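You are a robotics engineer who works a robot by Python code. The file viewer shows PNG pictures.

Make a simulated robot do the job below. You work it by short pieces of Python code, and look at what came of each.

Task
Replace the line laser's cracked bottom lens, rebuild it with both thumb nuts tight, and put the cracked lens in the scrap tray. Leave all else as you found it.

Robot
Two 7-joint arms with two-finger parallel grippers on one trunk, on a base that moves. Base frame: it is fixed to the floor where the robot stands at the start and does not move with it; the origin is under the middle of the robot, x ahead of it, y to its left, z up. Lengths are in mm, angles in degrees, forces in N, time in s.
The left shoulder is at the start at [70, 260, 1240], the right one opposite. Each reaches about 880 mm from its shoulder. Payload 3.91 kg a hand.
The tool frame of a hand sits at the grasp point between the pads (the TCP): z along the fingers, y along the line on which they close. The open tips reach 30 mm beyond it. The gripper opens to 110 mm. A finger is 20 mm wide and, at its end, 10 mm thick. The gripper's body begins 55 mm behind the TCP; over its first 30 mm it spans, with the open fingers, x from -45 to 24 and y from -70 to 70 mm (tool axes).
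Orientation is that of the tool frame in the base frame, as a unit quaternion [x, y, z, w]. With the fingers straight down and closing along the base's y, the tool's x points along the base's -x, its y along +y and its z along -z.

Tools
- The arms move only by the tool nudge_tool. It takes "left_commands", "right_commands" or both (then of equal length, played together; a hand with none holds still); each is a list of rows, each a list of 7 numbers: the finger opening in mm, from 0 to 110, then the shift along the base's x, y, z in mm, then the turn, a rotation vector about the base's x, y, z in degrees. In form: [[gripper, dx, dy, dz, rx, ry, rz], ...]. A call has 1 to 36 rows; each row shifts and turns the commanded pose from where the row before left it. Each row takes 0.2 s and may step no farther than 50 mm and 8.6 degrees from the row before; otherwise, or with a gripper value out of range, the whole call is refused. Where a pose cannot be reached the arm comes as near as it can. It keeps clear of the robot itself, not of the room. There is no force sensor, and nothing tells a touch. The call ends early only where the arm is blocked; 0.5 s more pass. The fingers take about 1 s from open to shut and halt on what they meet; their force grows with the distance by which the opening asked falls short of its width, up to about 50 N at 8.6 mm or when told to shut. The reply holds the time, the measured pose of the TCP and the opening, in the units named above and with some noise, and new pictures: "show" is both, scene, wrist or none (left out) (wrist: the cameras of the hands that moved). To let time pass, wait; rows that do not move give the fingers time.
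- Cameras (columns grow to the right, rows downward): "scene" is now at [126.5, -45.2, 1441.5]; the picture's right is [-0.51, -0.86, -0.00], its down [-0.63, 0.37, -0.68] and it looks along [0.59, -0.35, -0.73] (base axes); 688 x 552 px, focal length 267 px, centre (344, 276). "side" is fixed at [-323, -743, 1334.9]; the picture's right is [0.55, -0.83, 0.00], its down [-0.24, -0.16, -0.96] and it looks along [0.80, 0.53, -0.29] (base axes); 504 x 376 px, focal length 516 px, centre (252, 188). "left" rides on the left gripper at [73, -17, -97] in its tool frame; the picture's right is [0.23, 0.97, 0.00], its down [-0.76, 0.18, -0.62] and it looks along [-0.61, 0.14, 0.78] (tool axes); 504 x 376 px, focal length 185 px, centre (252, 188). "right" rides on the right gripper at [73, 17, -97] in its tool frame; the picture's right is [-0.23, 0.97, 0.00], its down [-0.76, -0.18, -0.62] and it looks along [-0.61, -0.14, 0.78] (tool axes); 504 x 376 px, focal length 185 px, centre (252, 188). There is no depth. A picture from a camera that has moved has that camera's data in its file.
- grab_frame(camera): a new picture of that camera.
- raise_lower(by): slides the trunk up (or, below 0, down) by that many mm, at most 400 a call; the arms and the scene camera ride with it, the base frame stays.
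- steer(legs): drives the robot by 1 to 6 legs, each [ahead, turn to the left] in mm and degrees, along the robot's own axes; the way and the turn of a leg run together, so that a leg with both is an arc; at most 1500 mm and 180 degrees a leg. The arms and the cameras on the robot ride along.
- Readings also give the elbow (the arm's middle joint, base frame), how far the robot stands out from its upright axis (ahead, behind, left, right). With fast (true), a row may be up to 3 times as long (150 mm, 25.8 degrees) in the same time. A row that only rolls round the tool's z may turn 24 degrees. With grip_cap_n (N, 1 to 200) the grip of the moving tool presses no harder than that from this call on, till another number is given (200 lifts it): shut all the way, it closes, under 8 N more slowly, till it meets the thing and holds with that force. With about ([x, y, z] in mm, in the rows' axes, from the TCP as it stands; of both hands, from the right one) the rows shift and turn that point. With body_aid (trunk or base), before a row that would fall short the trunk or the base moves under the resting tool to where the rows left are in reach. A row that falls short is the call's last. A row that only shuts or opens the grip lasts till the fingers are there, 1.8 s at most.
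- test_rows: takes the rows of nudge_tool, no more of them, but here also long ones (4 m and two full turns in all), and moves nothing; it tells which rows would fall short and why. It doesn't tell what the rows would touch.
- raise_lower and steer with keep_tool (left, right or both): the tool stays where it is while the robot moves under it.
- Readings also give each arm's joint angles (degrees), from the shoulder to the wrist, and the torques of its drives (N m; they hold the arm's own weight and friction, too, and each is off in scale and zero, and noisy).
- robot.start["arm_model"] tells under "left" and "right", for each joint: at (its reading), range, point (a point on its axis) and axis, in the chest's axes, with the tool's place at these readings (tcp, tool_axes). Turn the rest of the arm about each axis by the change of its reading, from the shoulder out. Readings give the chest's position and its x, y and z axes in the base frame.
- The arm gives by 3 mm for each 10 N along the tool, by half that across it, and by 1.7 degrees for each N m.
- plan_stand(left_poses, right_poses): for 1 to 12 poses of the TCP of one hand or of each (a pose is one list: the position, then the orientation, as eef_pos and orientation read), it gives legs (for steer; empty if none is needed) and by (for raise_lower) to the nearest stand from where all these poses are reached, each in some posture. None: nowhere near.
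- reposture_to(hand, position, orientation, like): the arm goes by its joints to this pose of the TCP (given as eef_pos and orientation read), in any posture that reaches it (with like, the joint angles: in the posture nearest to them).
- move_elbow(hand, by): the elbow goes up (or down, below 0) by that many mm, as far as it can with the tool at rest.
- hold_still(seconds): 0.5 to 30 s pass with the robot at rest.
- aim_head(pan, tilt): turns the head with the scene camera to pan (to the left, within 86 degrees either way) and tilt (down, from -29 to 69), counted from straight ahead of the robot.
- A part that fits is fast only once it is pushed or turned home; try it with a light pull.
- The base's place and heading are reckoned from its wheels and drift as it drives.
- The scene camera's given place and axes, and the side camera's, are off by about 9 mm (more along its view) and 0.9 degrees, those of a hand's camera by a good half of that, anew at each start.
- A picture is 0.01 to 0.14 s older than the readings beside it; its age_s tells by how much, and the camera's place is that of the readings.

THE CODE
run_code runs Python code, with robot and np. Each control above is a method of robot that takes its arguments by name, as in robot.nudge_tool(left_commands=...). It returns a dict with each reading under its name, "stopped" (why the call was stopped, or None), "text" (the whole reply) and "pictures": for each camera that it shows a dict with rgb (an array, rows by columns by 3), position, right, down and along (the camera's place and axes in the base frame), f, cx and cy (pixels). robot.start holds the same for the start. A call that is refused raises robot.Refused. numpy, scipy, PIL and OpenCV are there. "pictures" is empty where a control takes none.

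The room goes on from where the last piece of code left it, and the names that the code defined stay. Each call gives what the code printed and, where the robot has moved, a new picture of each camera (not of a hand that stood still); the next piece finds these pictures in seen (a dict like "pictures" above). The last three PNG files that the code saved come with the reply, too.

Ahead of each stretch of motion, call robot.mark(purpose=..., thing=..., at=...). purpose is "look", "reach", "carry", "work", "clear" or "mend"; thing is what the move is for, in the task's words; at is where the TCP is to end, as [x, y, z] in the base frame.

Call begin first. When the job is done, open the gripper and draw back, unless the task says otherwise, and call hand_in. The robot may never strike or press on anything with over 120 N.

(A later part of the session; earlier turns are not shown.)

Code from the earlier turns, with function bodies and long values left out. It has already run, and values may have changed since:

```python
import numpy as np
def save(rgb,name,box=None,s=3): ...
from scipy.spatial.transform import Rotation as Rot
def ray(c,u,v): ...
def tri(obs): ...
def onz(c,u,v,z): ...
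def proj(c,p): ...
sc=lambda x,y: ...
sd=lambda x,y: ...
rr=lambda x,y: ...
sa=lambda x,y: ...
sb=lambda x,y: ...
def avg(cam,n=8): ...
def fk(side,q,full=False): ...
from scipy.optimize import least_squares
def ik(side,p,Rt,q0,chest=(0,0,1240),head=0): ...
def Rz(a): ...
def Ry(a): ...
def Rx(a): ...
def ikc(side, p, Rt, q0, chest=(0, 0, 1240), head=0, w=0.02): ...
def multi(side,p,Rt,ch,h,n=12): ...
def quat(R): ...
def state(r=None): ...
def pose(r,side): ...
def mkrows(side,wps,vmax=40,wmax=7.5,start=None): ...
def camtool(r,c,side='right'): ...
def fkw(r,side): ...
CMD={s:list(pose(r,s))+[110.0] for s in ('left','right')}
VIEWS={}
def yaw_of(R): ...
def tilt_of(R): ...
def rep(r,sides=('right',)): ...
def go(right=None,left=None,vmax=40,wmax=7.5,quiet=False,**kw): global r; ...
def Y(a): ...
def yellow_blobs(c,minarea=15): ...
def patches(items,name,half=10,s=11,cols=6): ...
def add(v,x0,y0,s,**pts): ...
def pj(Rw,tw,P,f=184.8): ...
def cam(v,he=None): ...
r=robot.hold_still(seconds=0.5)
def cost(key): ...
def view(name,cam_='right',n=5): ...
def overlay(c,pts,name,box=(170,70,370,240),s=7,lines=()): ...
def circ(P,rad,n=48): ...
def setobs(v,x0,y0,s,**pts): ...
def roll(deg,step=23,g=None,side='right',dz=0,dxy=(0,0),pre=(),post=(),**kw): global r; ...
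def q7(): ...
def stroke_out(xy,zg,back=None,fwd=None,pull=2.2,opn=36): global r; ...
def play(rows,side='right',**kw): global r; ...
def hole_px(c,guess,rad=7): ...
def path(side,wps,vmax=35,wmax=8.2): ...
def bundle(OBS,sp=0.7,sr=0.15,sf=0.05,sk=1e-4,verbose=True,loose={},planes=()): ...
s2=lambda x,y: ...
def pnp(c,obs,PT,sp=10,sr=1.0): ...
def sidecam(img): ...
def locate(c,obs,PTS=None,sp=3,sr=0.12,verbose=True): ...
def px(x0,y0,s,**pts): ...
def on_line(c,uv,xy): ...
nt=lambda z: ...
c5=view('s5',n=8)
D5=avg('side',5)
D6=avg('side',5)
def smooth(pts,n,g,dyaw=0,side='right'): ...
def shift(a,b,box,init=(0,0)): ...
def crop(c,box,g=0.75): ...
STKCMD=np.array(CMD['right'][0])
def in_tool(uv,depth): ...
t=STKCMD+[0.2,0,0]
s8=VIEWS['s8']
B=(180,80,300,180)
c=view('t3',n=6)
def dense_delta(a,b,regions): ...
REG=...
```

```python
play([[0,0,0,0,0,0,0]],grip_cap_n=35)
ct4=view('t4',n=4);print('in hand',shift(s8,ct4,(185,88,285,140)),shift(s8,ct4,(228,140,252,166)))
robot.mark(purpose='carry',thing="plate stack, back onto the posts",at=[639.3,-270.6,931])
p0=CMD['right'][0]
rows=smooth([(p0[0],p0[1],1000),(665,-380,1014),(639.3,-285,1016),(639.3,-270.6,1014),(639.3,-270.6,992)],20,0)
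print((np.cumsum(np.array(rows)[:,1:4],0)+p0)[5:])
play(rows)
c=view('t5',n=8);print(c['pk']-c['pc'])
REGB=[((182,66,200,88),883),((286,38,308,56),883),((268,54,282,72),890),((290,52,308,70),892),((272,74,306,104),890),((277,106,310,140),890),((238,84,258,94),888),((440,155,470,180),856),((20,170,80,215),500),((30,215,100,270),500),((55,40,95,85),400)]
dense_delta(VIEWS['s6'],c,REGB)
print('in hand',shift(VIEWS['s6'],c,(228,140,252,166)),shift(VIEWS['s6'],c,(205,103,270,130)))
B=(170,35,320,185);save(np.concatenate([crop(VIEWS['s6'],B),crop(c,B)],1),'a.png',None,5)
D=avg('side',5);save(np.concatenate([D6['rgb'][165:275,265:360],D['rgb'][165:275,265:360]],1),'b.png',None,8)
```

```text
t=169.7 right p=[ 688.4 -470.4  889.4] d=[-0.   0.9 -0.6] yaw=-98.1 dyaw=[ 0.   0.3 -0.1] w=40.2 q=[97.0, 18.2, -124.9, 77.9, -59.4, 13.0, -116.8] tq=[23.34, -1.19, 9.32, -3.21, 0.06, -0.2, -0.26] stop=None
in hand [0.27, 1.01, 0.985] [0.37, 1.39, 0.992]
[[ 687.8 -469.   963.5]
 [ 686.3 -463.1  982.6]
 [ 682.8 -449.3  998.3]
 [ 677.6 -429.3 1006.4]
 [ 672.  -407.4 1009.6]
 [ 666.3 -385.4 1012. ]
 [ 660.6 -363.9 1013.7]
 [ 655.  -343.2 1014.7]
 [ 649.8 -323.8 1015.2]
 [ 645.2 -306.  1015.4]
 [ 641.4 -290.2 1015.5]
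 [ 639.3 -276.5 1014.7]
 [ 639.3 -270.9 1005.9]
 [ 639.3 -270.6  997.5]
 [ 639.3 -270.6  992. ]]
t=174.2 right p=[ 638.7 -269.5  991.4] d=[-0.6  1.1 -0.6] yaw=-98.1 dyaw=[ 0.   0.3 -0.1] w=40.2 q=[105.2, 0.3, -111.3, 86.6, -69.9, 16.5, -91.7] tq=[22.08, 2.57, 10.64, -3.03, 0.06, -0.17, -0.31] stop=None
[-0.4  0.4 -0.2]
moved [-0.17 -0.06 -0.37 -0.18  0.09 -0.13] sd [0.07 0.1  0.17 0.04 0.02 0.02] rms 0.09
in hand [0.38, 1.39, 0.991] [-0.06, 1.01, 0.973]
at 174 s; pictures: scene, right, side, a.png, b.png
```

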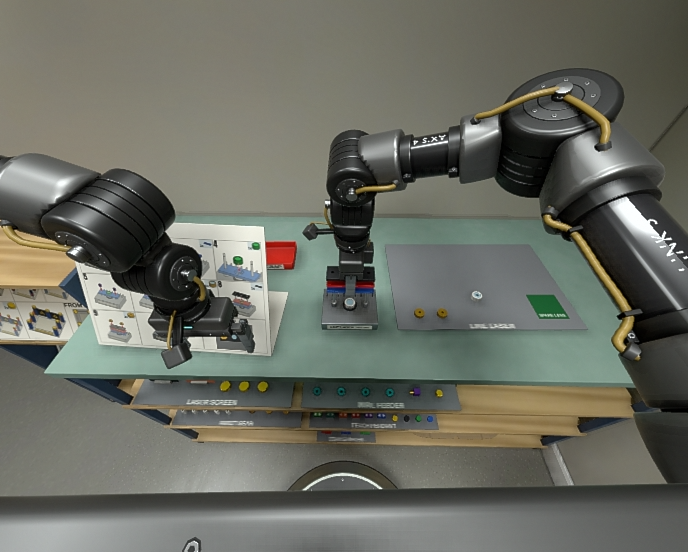

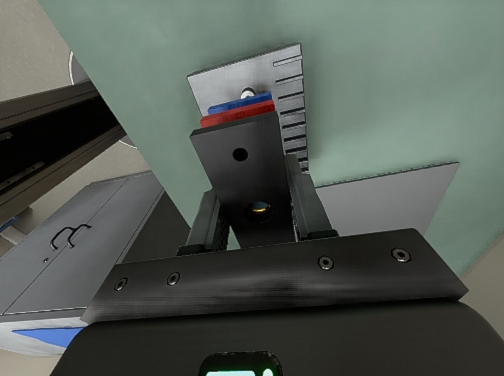

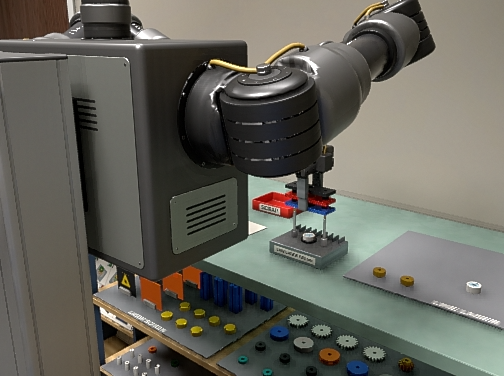

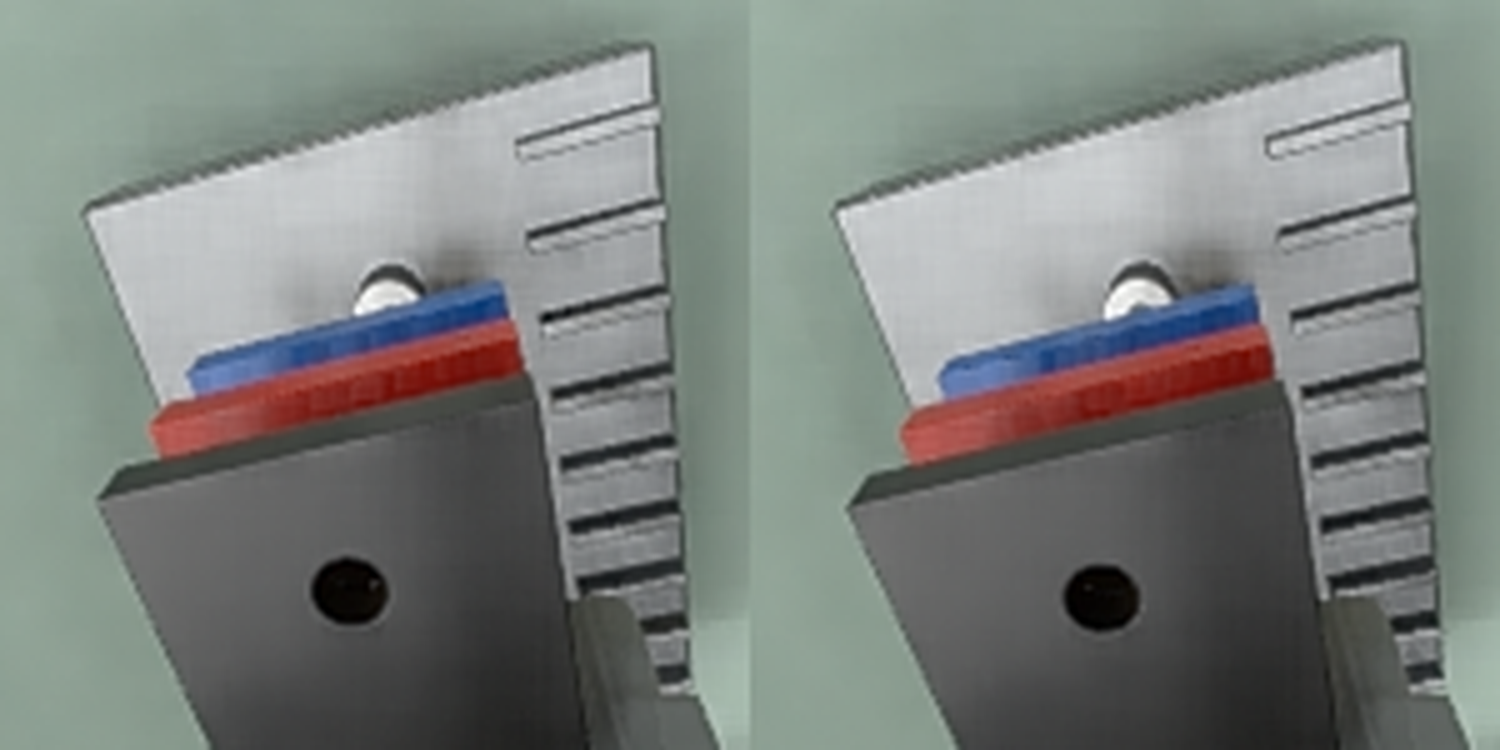

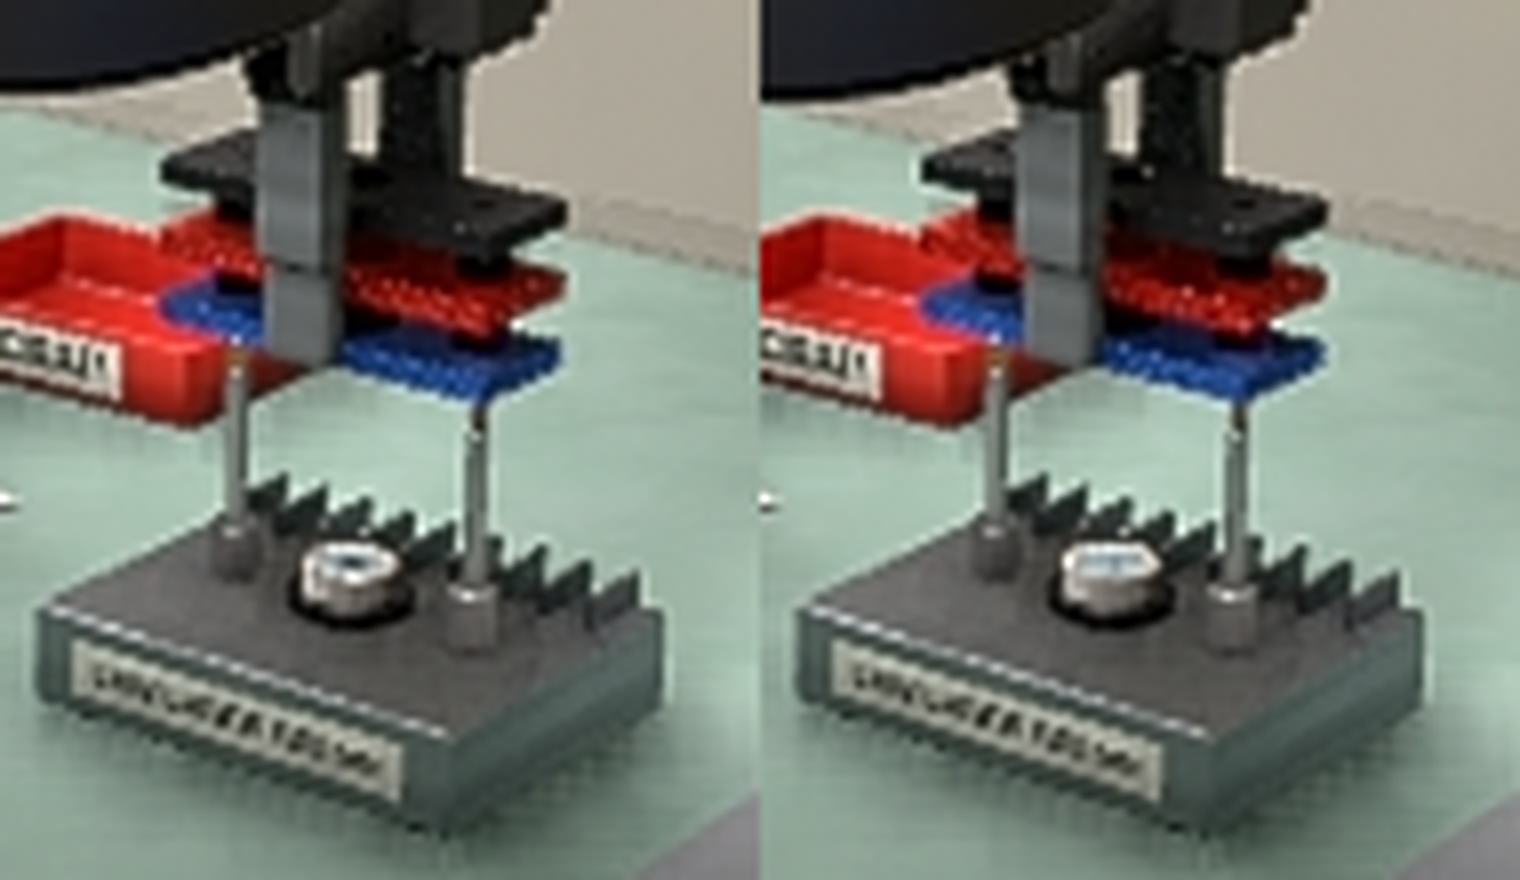

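```python
play([[0,0.1,0.35,-3,0.15,0,0]]+[[0,0,0,-2.25,0,0,0]]*4)
c=view('t6',n=6);print(c['pk']-c['pc'])
REGB5=[((178,68,196,90),883),((288,38,310,56),883),((270,56,284,74),890),((292,52,310,70),892),((274,76,308,106),890),((279,108,312,142),890),((445,160,475,185),856),((20,170,80,215),500),((30,215,100,270),500),((55,40,95,85),400)]
dense_delta(VIEWS['s5'],c,REGB5)
print('in hand',shift(VIEWS['t5'],c,(228,140,252,166)),shift(VIEWS['t5'],c,(205,103,270,130)))
D=avg('side',5);save(np.concatenate([D5['rgb'][165:275,265:360],D['rgb'][165:275,265:360]],1),'b.png',None,8)
```

```text
t=175.5 right p=[ 640.4 -270.3  981.4] d=[ 1.  -0.1  1.4] yaw=-98.0 dyaw=[ 0.   0.4 -0. ] w=40.2 q=[104.0, 0.2, -112.0, 86.1, -69.3, 15.7, -92.1] tq=[21.87, 1.17, 10.39, -3.89, 0.07, -0.35, -0.23] stop=None
[ 0.9 -1.   0.7]
moved [ 0.41 -0.32  0.47 -0.09  0.12  0.04] sd [0.08 0.1  0.25 0.04 0.02 0.02] rms 0.13
in hand [-0.05, 0.01, 0.997] [0.01, -0.02, 0.993]
at 176 s; pictures: scene, right, side, b.png
```

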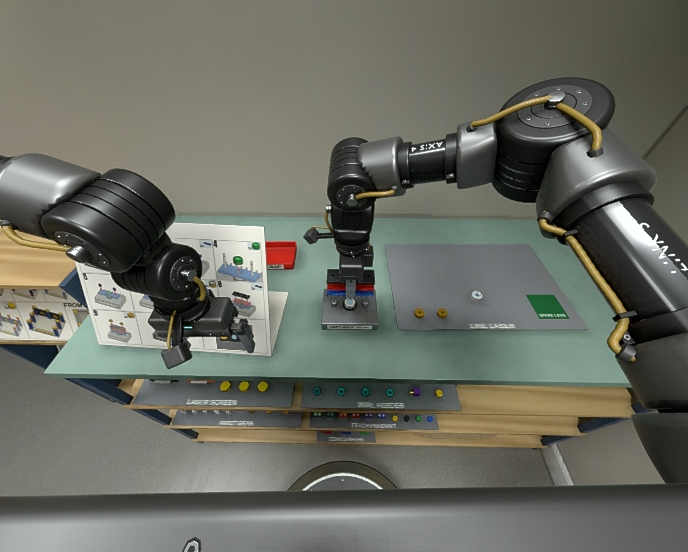

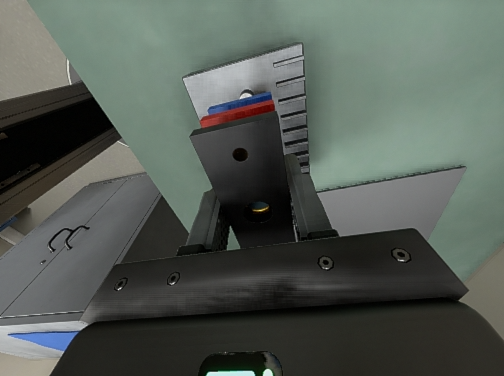

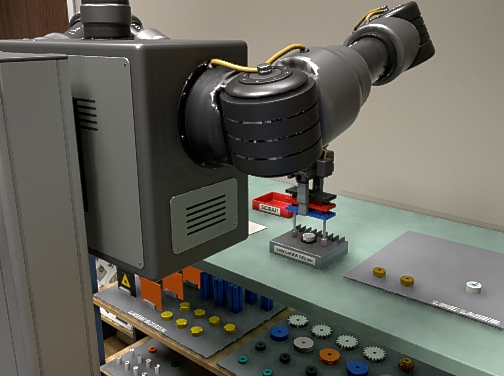

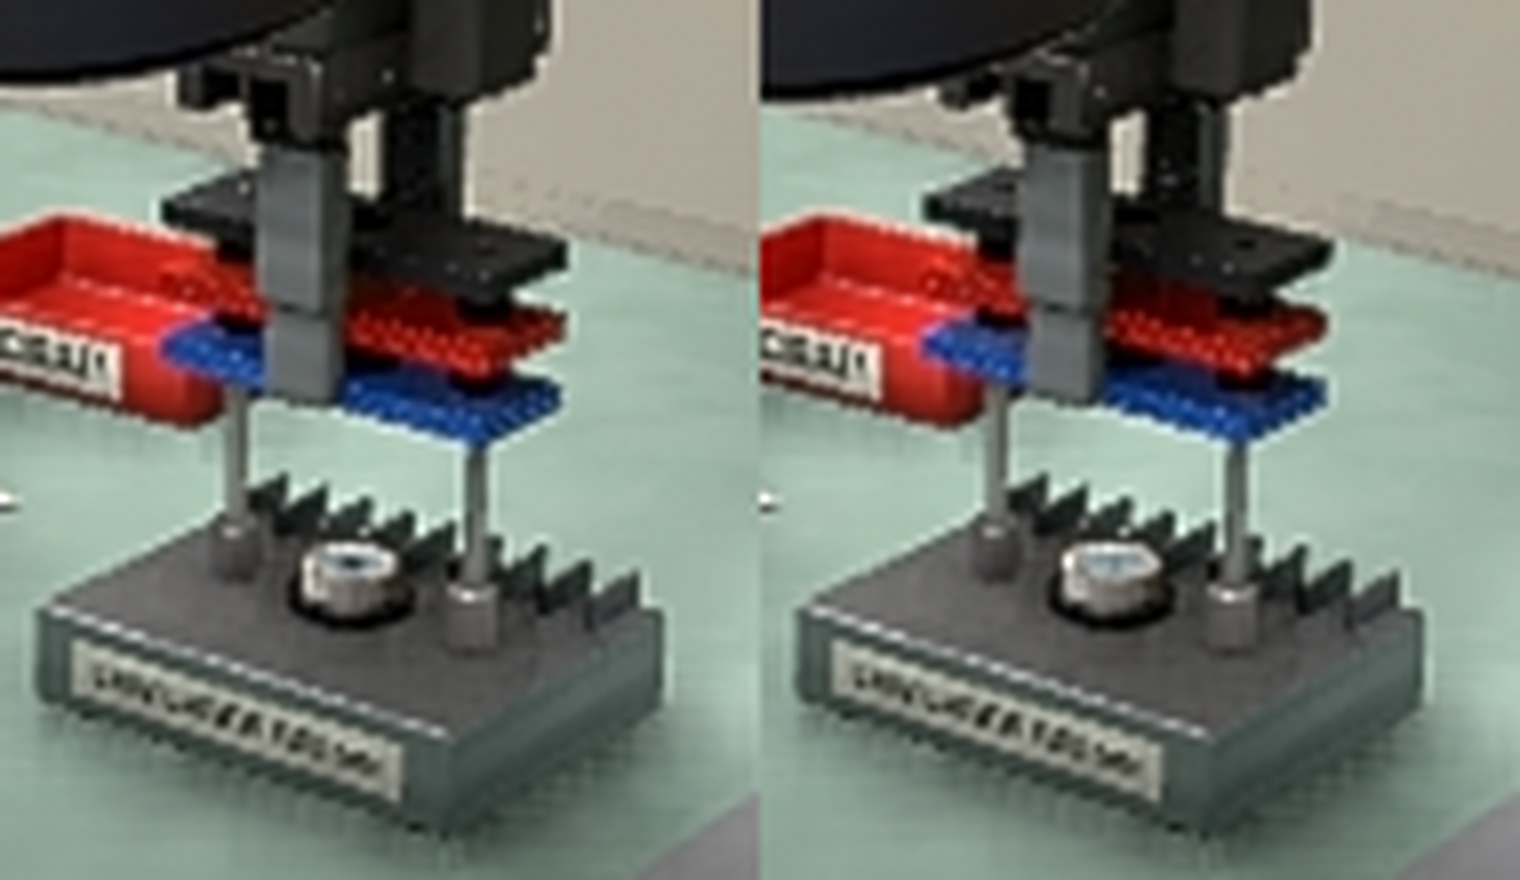

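```python
def stage(z,dxy=(0,0),step=2.6):
    dz=z-CMD['right'][0][2];n=int(np.ceil(abs(dz)/step))
    play([[0,dxy[0],dxy[1],dz/n,0,0,0]]+[[0,0,0,dz/n,0,0,0]]*(n-1))
    c=view('tmp',n=2);e=(c['pr'][2]+c['pk'][2])/2-c['pc'][2];s=shift(VIEWS['t5'],c,(205,103,270,130))
    print('   dz',round(e,1),'in hand',s);return e,r['right_joint torques'][0],s
for z,dxy in ((972.5,(-0.4,0.4)),(960,(0,0)),(952.5,(0,0)),(937,(0,0))):
    e,tq,s=stage(z,dxy,3.2)
    if e>2.2 or tq<20.0 or s is None or np.hypot(s[0],s[1])>0.6: print('CHECK');break
c=VIEWS['tmp'];B=(170,35,320,185);save(np.concatenate([crop(VIEWS['s4'],B),crop(c,B)],1),'a.png',None,5)
D=avg('side',5);save(D['rgb'][165:275,265:360],'b.png',None,9)
```

```text
t=176.4 right p=[ 638.6 -268.4  976.4] d=[-0.4  1.5  3.9] yaw=-98.2 dyaw=[-0.1  0.1 -0.2] w=40.2 q=[103.5, 0.0, -112.2, 85.9, -69.1, 15.1, -92.0] tq=[18.06, 0.48, 8.47, -2.28, 0.27, -0.09, -0.31] stop=None
   dz 3.6 in hand [-0.01, 0.01, 0.996]
CHECK
at 176 s; pictures: scene, right, side, a.png, b.png
```

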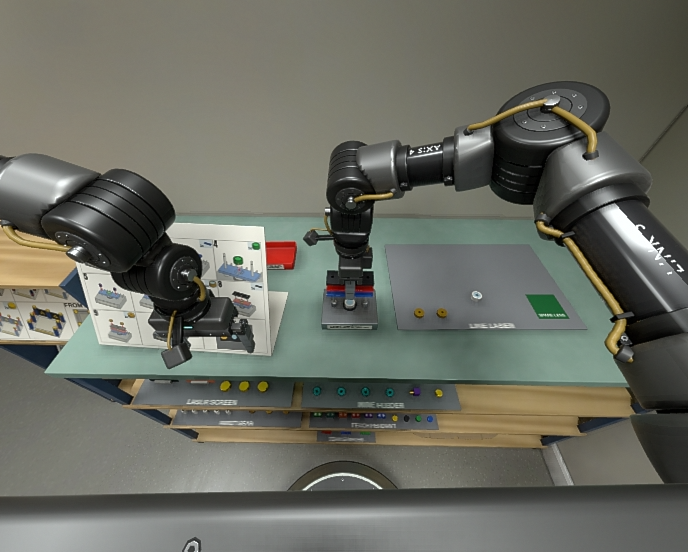

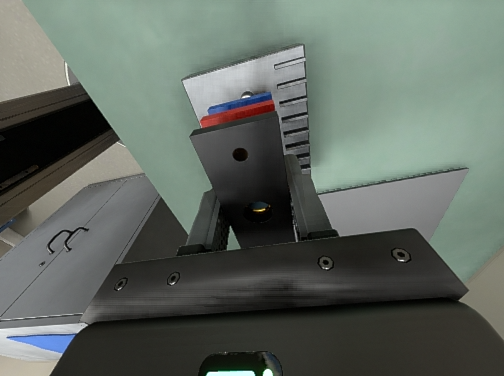

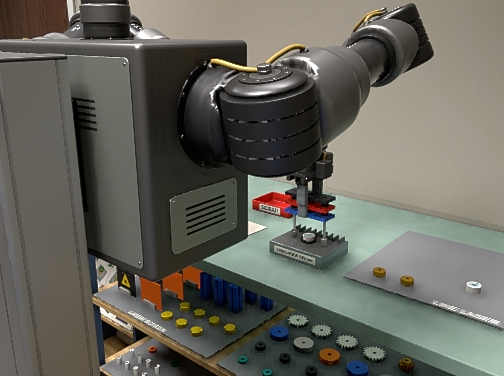

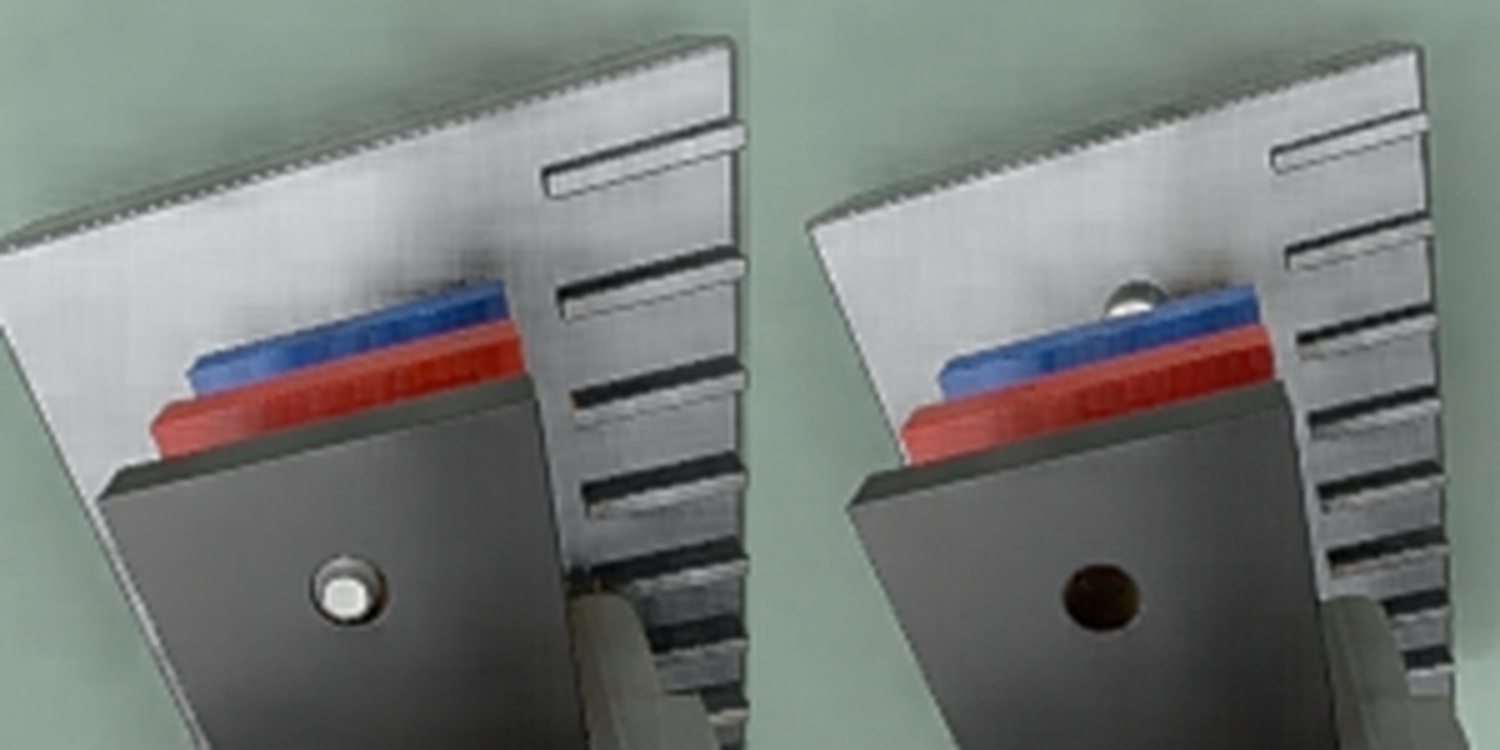

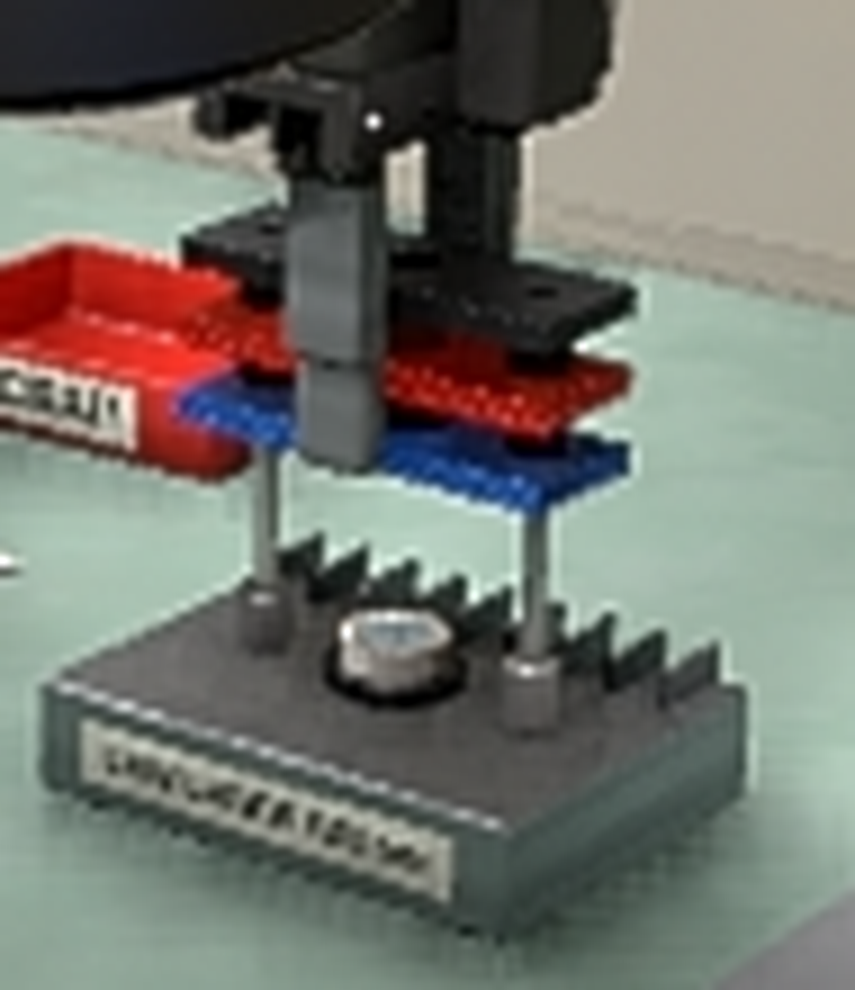

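```python
cj=view('jam',n=8)
def dense_delta(a,b,regions,x0=None):
    ca=cam(a);obs=[]
    dd=dict(a)
    if x0 is not None: dd['p']=a['p']+np.array(x0[:3])
    for box,z in regions:
        u,v=(box[0]+box[2])/2,(box[1]+box[3])/2;P=onz(ca,u,v,z);ini=proj(cam(dd),P)-[u,v]
        s=shift(a,b,box,ini)
        if s is None or s[2]<0.88: print('skip',box,s);continue
        obs.append((P,np.array([u+s[0],v+s[1]])))
    def f(x):
        d=dict(a);d['p']=a['p']+x[:3];d['R']=Rot.from_rotvec(np.radians(x[3:])).as_matrix()@a['R'];d=cam(d)
        return np.r_[np.concatenate([(proj(d,P)-uv)/0.15 for P,uv in obs]),x[:3]/20,x[3:]/1.0]
    s=least_squares(f,np.zeros(6),loss='soft_l1');sd=np.sqrt(np.diag(np.linalg.inv(s.jac.T@s.jac)))
    with np.printoptions(precision=2): print('moved',s.x,'sd',sd,'rms',np.sqrt(np.mean((s.fun[:-6]*0.15)**2)).round(2))
    return s.x
dense_delta(VIEWS['s5'],cj,REGB5,(0,0,-4))
def jac(q,side='right'):
    t,R,pts=fk(side,q,True);J=[]
    for i in range(7):
        dq=np.array(q,float);dq[i]+=0.01;t2,R2=fk(side,dq)
        J.append(np.r_[(t2-t)/1000,Rot.from_matrix(R2@R.T).as_rotvec()]/np.radians(0.01))
    C=Rz(-6);J=np.array(J);return np.c_[J[:,:3]@C.T,J[:,3:]@C.T]
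J=jac(np.array(r['right_joint angles']))
with np.printoptions(precision=2):
    print(J)
    t0=np.mean([[21.92,1.18,10.46,-3.58,0.03,-0.12,-0.29],[22.29,2.01,10.81,-3.51,-0.03,-0.08,-0.24],[22.08,2.57,10.64,-3.03,0.06,-0.17,-0.31],[21.87,1.17,10.39,-3.89,0.07,-0.35,-0.23]],0)
    dt=np.array(r['right_joint torques'])-t0;print(dt)
    W=np.diag(1/np.array([.5,.6,.4,.5,.07,.09,.04]));print('wrench on hand',-np.linalg.lstsq(W@J,W@dt,rcond=None)[0])
S=avg('scene',8);save(np.clip(255*(S['rgb']/255)**0.6,0,255),'a.png',(320,262,384,318),16)
Lc=avg('left',6);save(np.clip(255*(Lc['rgb']/255)**0.6,0,255),'b.png',(0,120,120,260),7)
D=avg('side',10);save(np.clip(255*(np.concatenate([D5['rgb'][190:230,280:340],D['rgb'][190:230,280:340]],0)/255)**0.5,0,255),'c.png',None,15)
```

```text
moved [-0.25  0.83 -3.61 -0.13 -0.1  -0.06] sd [0.08 0.1  0.22 0.04 0.02 0.02] rms 0.19
[[ 0.26 -0.03  0.46 -0.1  -0.99  0.  ]
 [ 0.19 -0.41  0.06  0.23 -0.02 -0.97]
 [-0.02  0.36  0.23  0.97 -0.1   0.23]
 [-0.31  0.04 -0.08 -0.18  0.4   0.9 ]
 [ 0.05  0.26 -0.    0.95 -0.17  0.26]
 [-0.19  0.03  0.    0.17  0.98 -0.01]
 [ 0.    0.   -0.   -0.   -0.01 -1.  ]]
[-3.98 -1.25 -2.11  1.22  0.24  0.09 -0.04]
wrench on hand [ 1.24 -0.79  9.07 -0.03  0.18 -0.05]
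at 176 s; pictures: a.png, b.png, c.png
```

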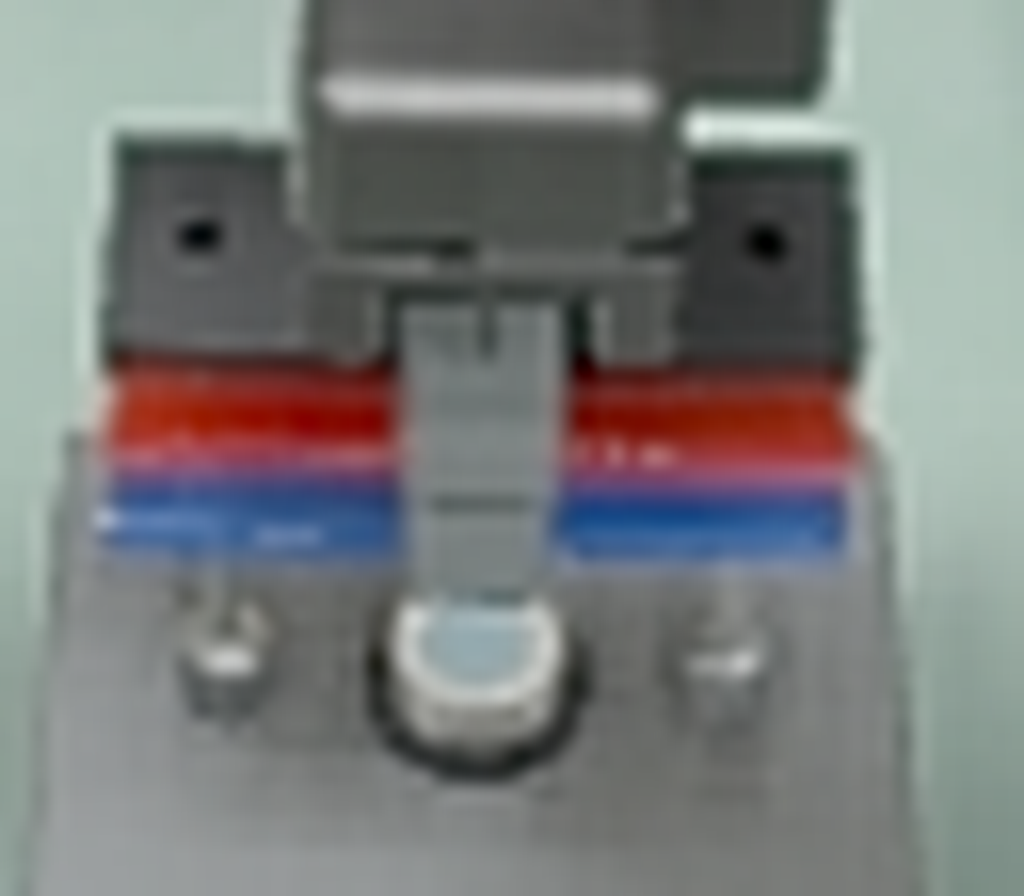

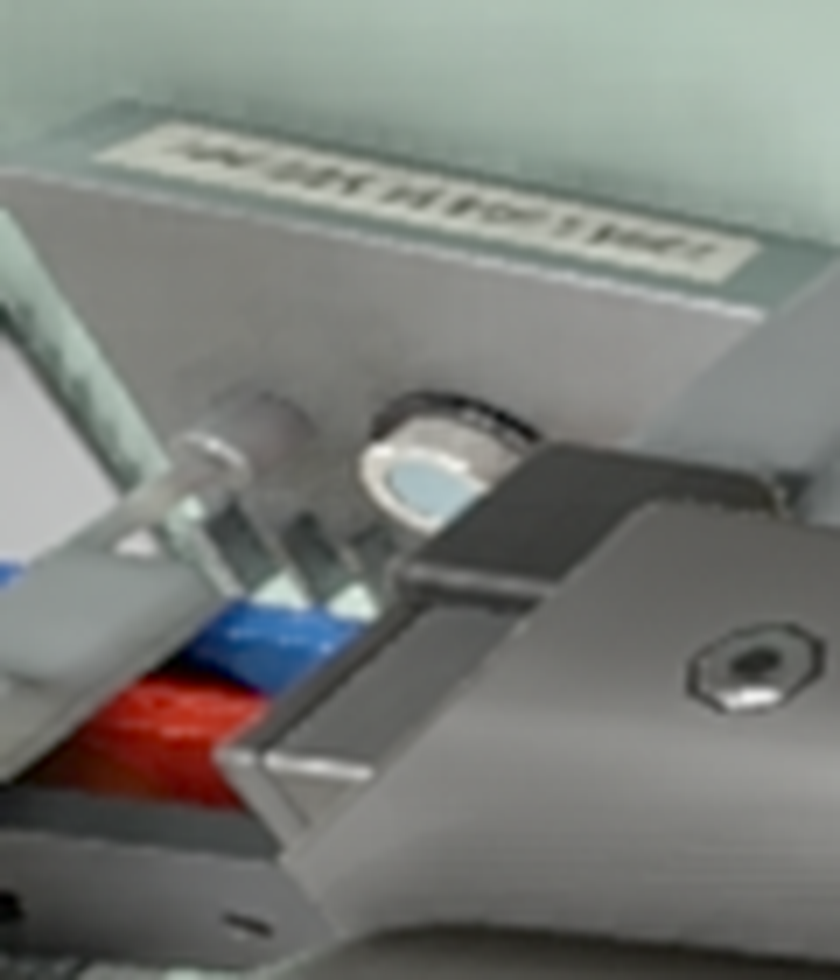

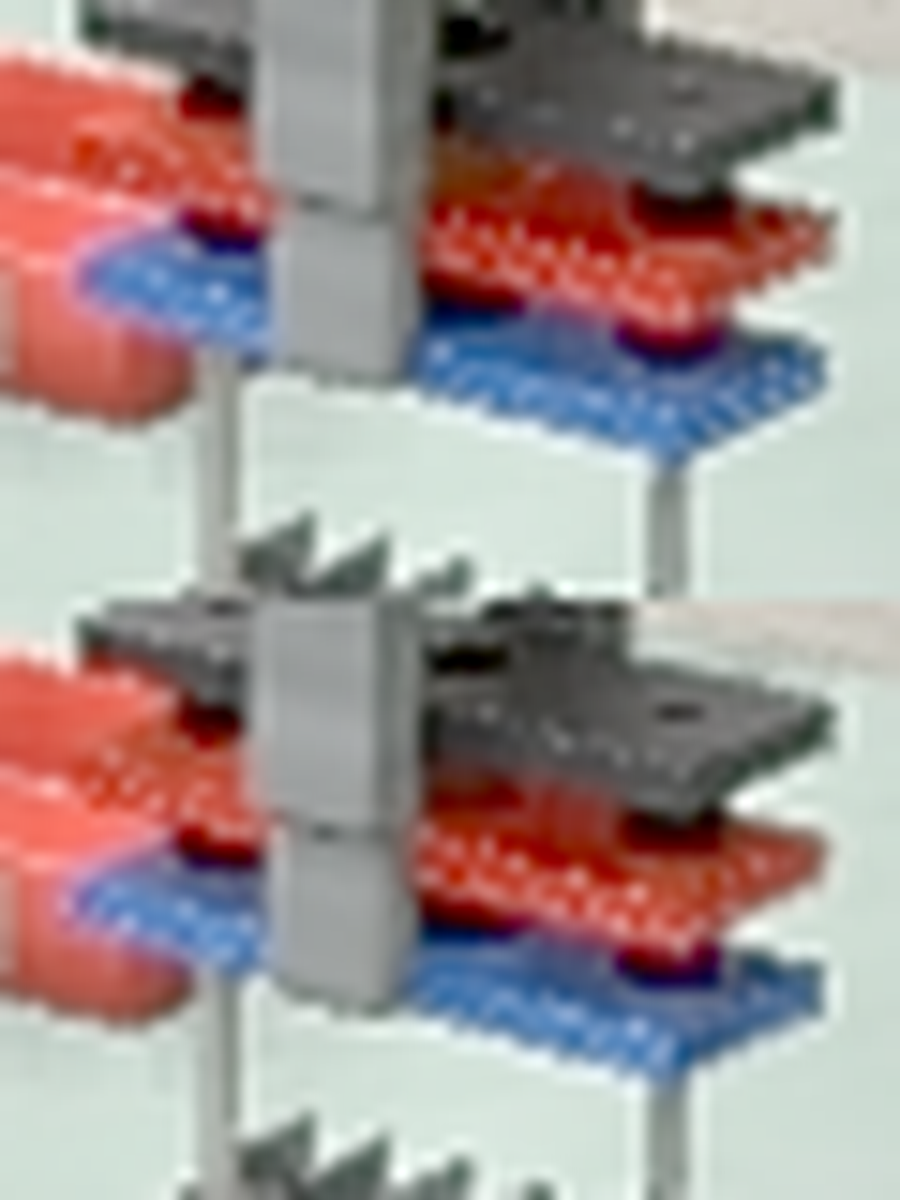

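```python
robot.mark(purpose='work',thing="plate stack, threading onto the posts",at=[639.3,-270.6,931])
play([[0,0,0,3,0,0,0],[0,0.3,-0.6,2.3,0,0,0]])
c=view('j1',n=6);x=dense_delta(VIEWS['s5'],c,REGB5,(0,0,-2))
print('in hand',shift(VIEWS['t5'],c,(205,103,270,130)))
```

```text
t=177.2 right p=[ 639.4 -270.3  978.1] d=[0.1 0.2 0.3] yaw=-98.2 dyaw=[-0.1  0.2 -0.2] w=40.2 q=[103.7, 0.2, -112.0, 86.1, -69.2, 15.3, -92.0] tq=[22.52, 2.01, 10.94, -3.18, -0.03, -0.04, -0.28] stop=None
moved [-0.06  0.03 -2.28 -0.09  0.04 -0.04] sd [0.08 0.1  0.17 0.05 0.02 0.02] rms 0.17
in hand [-0.01, -0.03, 0.992]
at 177 s; pictures: scene, side
```

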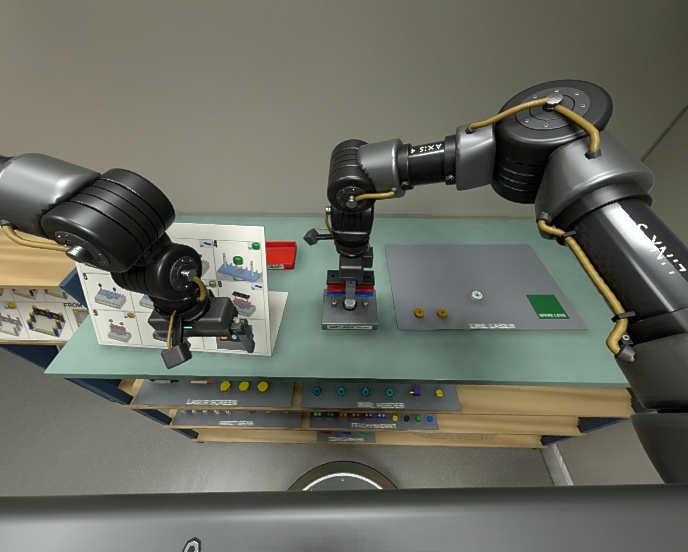

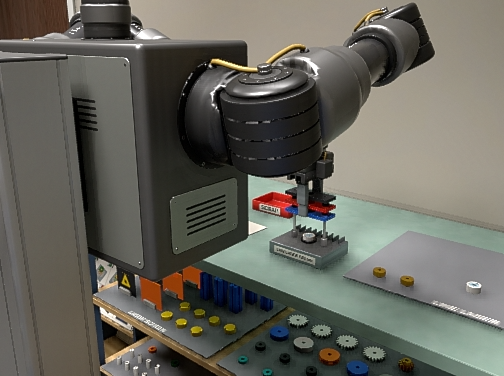

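```python
play([[0,0.05,0.1,-1.1,0,0,0]]+[[0,0,0,-1.1,0,0,0]]*3)
c=view('j2',n=6);x=dense_delta(VIEWS['s5'],c,REGB5,(0,0,-5))
print('in hand',shift(VIEWS['t5'],c,(205,103,270,130)))
def wrench(t0=t0):
    J=jac(np.array(r['right_joint angles']));dt=np.array(r['right_joint torques'])-t0
    W=np.diag(1/np.array([.5,.6,.4,.5,.07,.09,.04]));w=-np.linalg.lstsq(W@J,W@dt,rcond=None)[0]
    with np.printoptions(precision=2): print('wrench',w)
    return w
wrench()
```

```text
t=178.1 right p=[ 640.1 -268.6  976.4] d=[0.8 1.8 3. ] yaw=-98.0 dyaw=[ 0.3  0.1 -0. ] w=40.2 q=[103.5, 0.2, -112.1, 85.9, -68.9, 15.1, -92.1] tq=[19.31, 1.12, 9.48, -2.37, 0.19, -0.33, -0.3] stop=None
skip (55, 40, 95, 85) [-0.59, 1.47, 0.863]
moved [ 0.3   0.43 -3.88  0.11 -0.   -0.01] sd [0.08 0.12 0.24 0.08 0.03 0.03] rms 0.11
in hand [-0.04, 0.02, 0.992]
wrench [ 3.43  0.7   5.8  -0.36  0.84 -0.03]
at 178 s; pictures: scene, side
```

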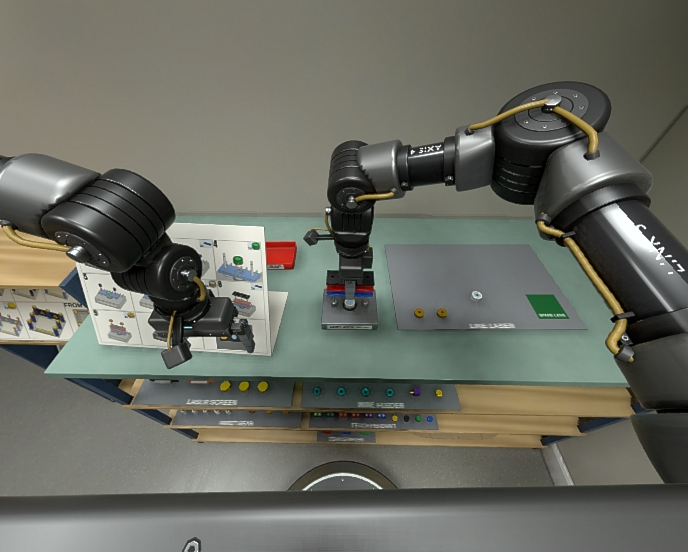

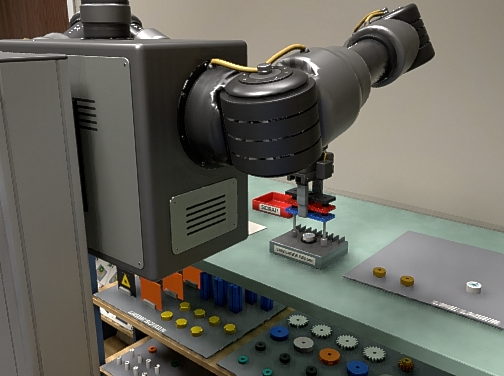

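```python
def dither(rad_list,dz0=0,cen=(0,0),n=8):
    rows=[];prev=np.zeros(2);k=0
    for rad in rad_list:
        for i in range(n):
            a=-np.pi/2+2*np.pi*i/n;p=np.array(cen)+rad*np.array([np.cos(a),np.sin(a)])
            rows.append([0,*(p-prev),dz0 if k==0 else 0,0,0,0]);prev=p;k+=1
    rows.append([0,*(np.array(cen)-prev),0,0,0,0]);return rows
play(dither([1.3],dz0=0.6,cen=(-0.1,-0.3)))
c=view('j3',n=6);x=dense_delta(VIEWS['s5'],c,REGB5,(0,0,-5));wrench()
print('in hand',shift(VIEWS['t5'],c,(205,103,270,130)))
```

```text
t=180.2 right p=[ 638.8 -270.1  974.8] d=[-0.4  0.6  0.8] yaw=-98.0 dyaw=[-0.1  0.3 -0. ] w=40.2 q=[103.4, 0.2, -112.2, 86.0, -69.0, 15.1, -92.1] tq=[22.21, 1.41, 10.35, -3.7, -0.09, -0.15, -0.28] stop=None
skip (55, 40, 95, 85) [-1.42, 0.17, 0.795]
moved [ 0.15 -0.35 -6.11 -0.09  0.18 -0.02] sd [0.1  0.15 0.21 0.09 0.04 0.04] rms 0.24
wrench [-1.71 -1.14  0.03  0.46 -0.39 -0.01]
in hand [-0.03, 0.02, 0.995]
at 180 s; pictures: scene, side
```

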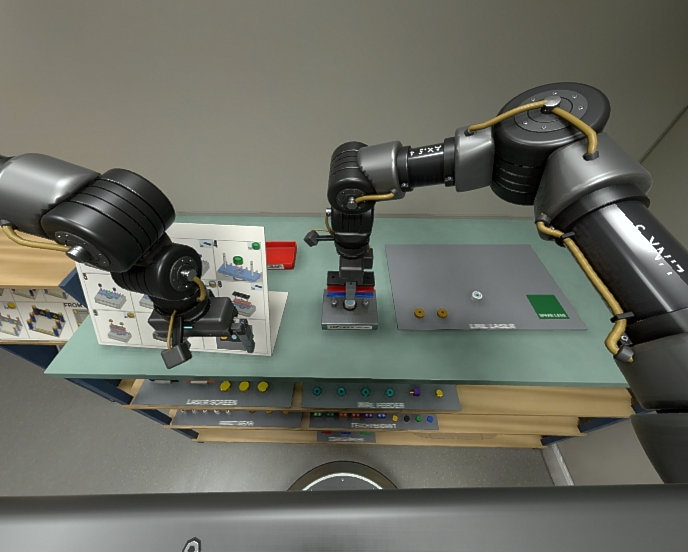

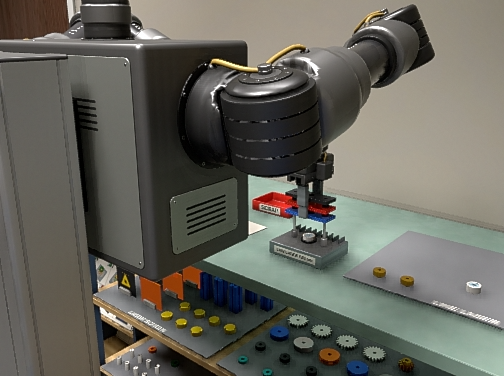

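```python
for z in (960.5,952.8,937):
    e,tq,s=stage(z,(0,0),3.2);w=wrench()
    if w[2]>4 or s is None or np.hypot(s[0],s[1])>0.6: print('CHECK');break
c=VIEWS['tmp'];B=(170,35,320,185);save(np.concatenate([crop(VIEWS['s4'],B),crop(c,B)],1),'a.png',None,5)
D=avg('side',5);save(D['rgb'][165:275,265:360],'b.png',None,9)
```

```text
t=181.6 right p=[ 638.9 -269.7  961. ] d=[-0.3  1.   0.5] yaw=-98.1 dyaw=[-0.1  0.2 -0.1] w=40.2 q=[102.0, -0.2, -112.9, 85.5, -68.4, 13.8, -92.1] tq=[21.87, 1.99, 10.55, -2.86, 0.06, -0.11, -0.32] stop=None
   dz 0.3 in hand [-0.05, 0.02, 0.994]
wrench [ 3.12  1.9  -0.21 -0.58  0.56 -0.05]
t=182.5 right p=[ 640.6 -270.   953.4] d=[1.4 0.7 0.6] yaw=-98.1 dyaw=[-0.1  0.2 -0.1] w=40.2 q=[101.2, -0.3, -113.3, 85.1, -67.9, 13.3, -92.4] tq=[22.51, 0.83, 10.8, -3.41, 0.16, -0.35, -0.26] stop=None
   dz 0.7 in hand [-0.01, 0.01, 0.991]
wrench [-0.06 -1.88 -0.36  0.41  0.16  0.  ]
t=183.9 right p=[ 639.1 -268.9  937.7] d=[-0.1  1.8  0.7] yaw=-98.1 dyaw=[-0.1  0.2 -0.1] w=40.2 q=[99.5, -0.6, -114.2, 84.3, -67.0, 11.9, -92.8] tq=[22.97, 1.57, 10.84, -2.68, 0.11, -0.31, -0.27] stop=None
   dz -0.1 in hand [0.01, -0.03, 0.988]
wrench [ 4.39  1.5  -2.16 -0.51  1.02 -0.01]
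at 184 s; pictures: scene, right, side, a.png, b.png
```

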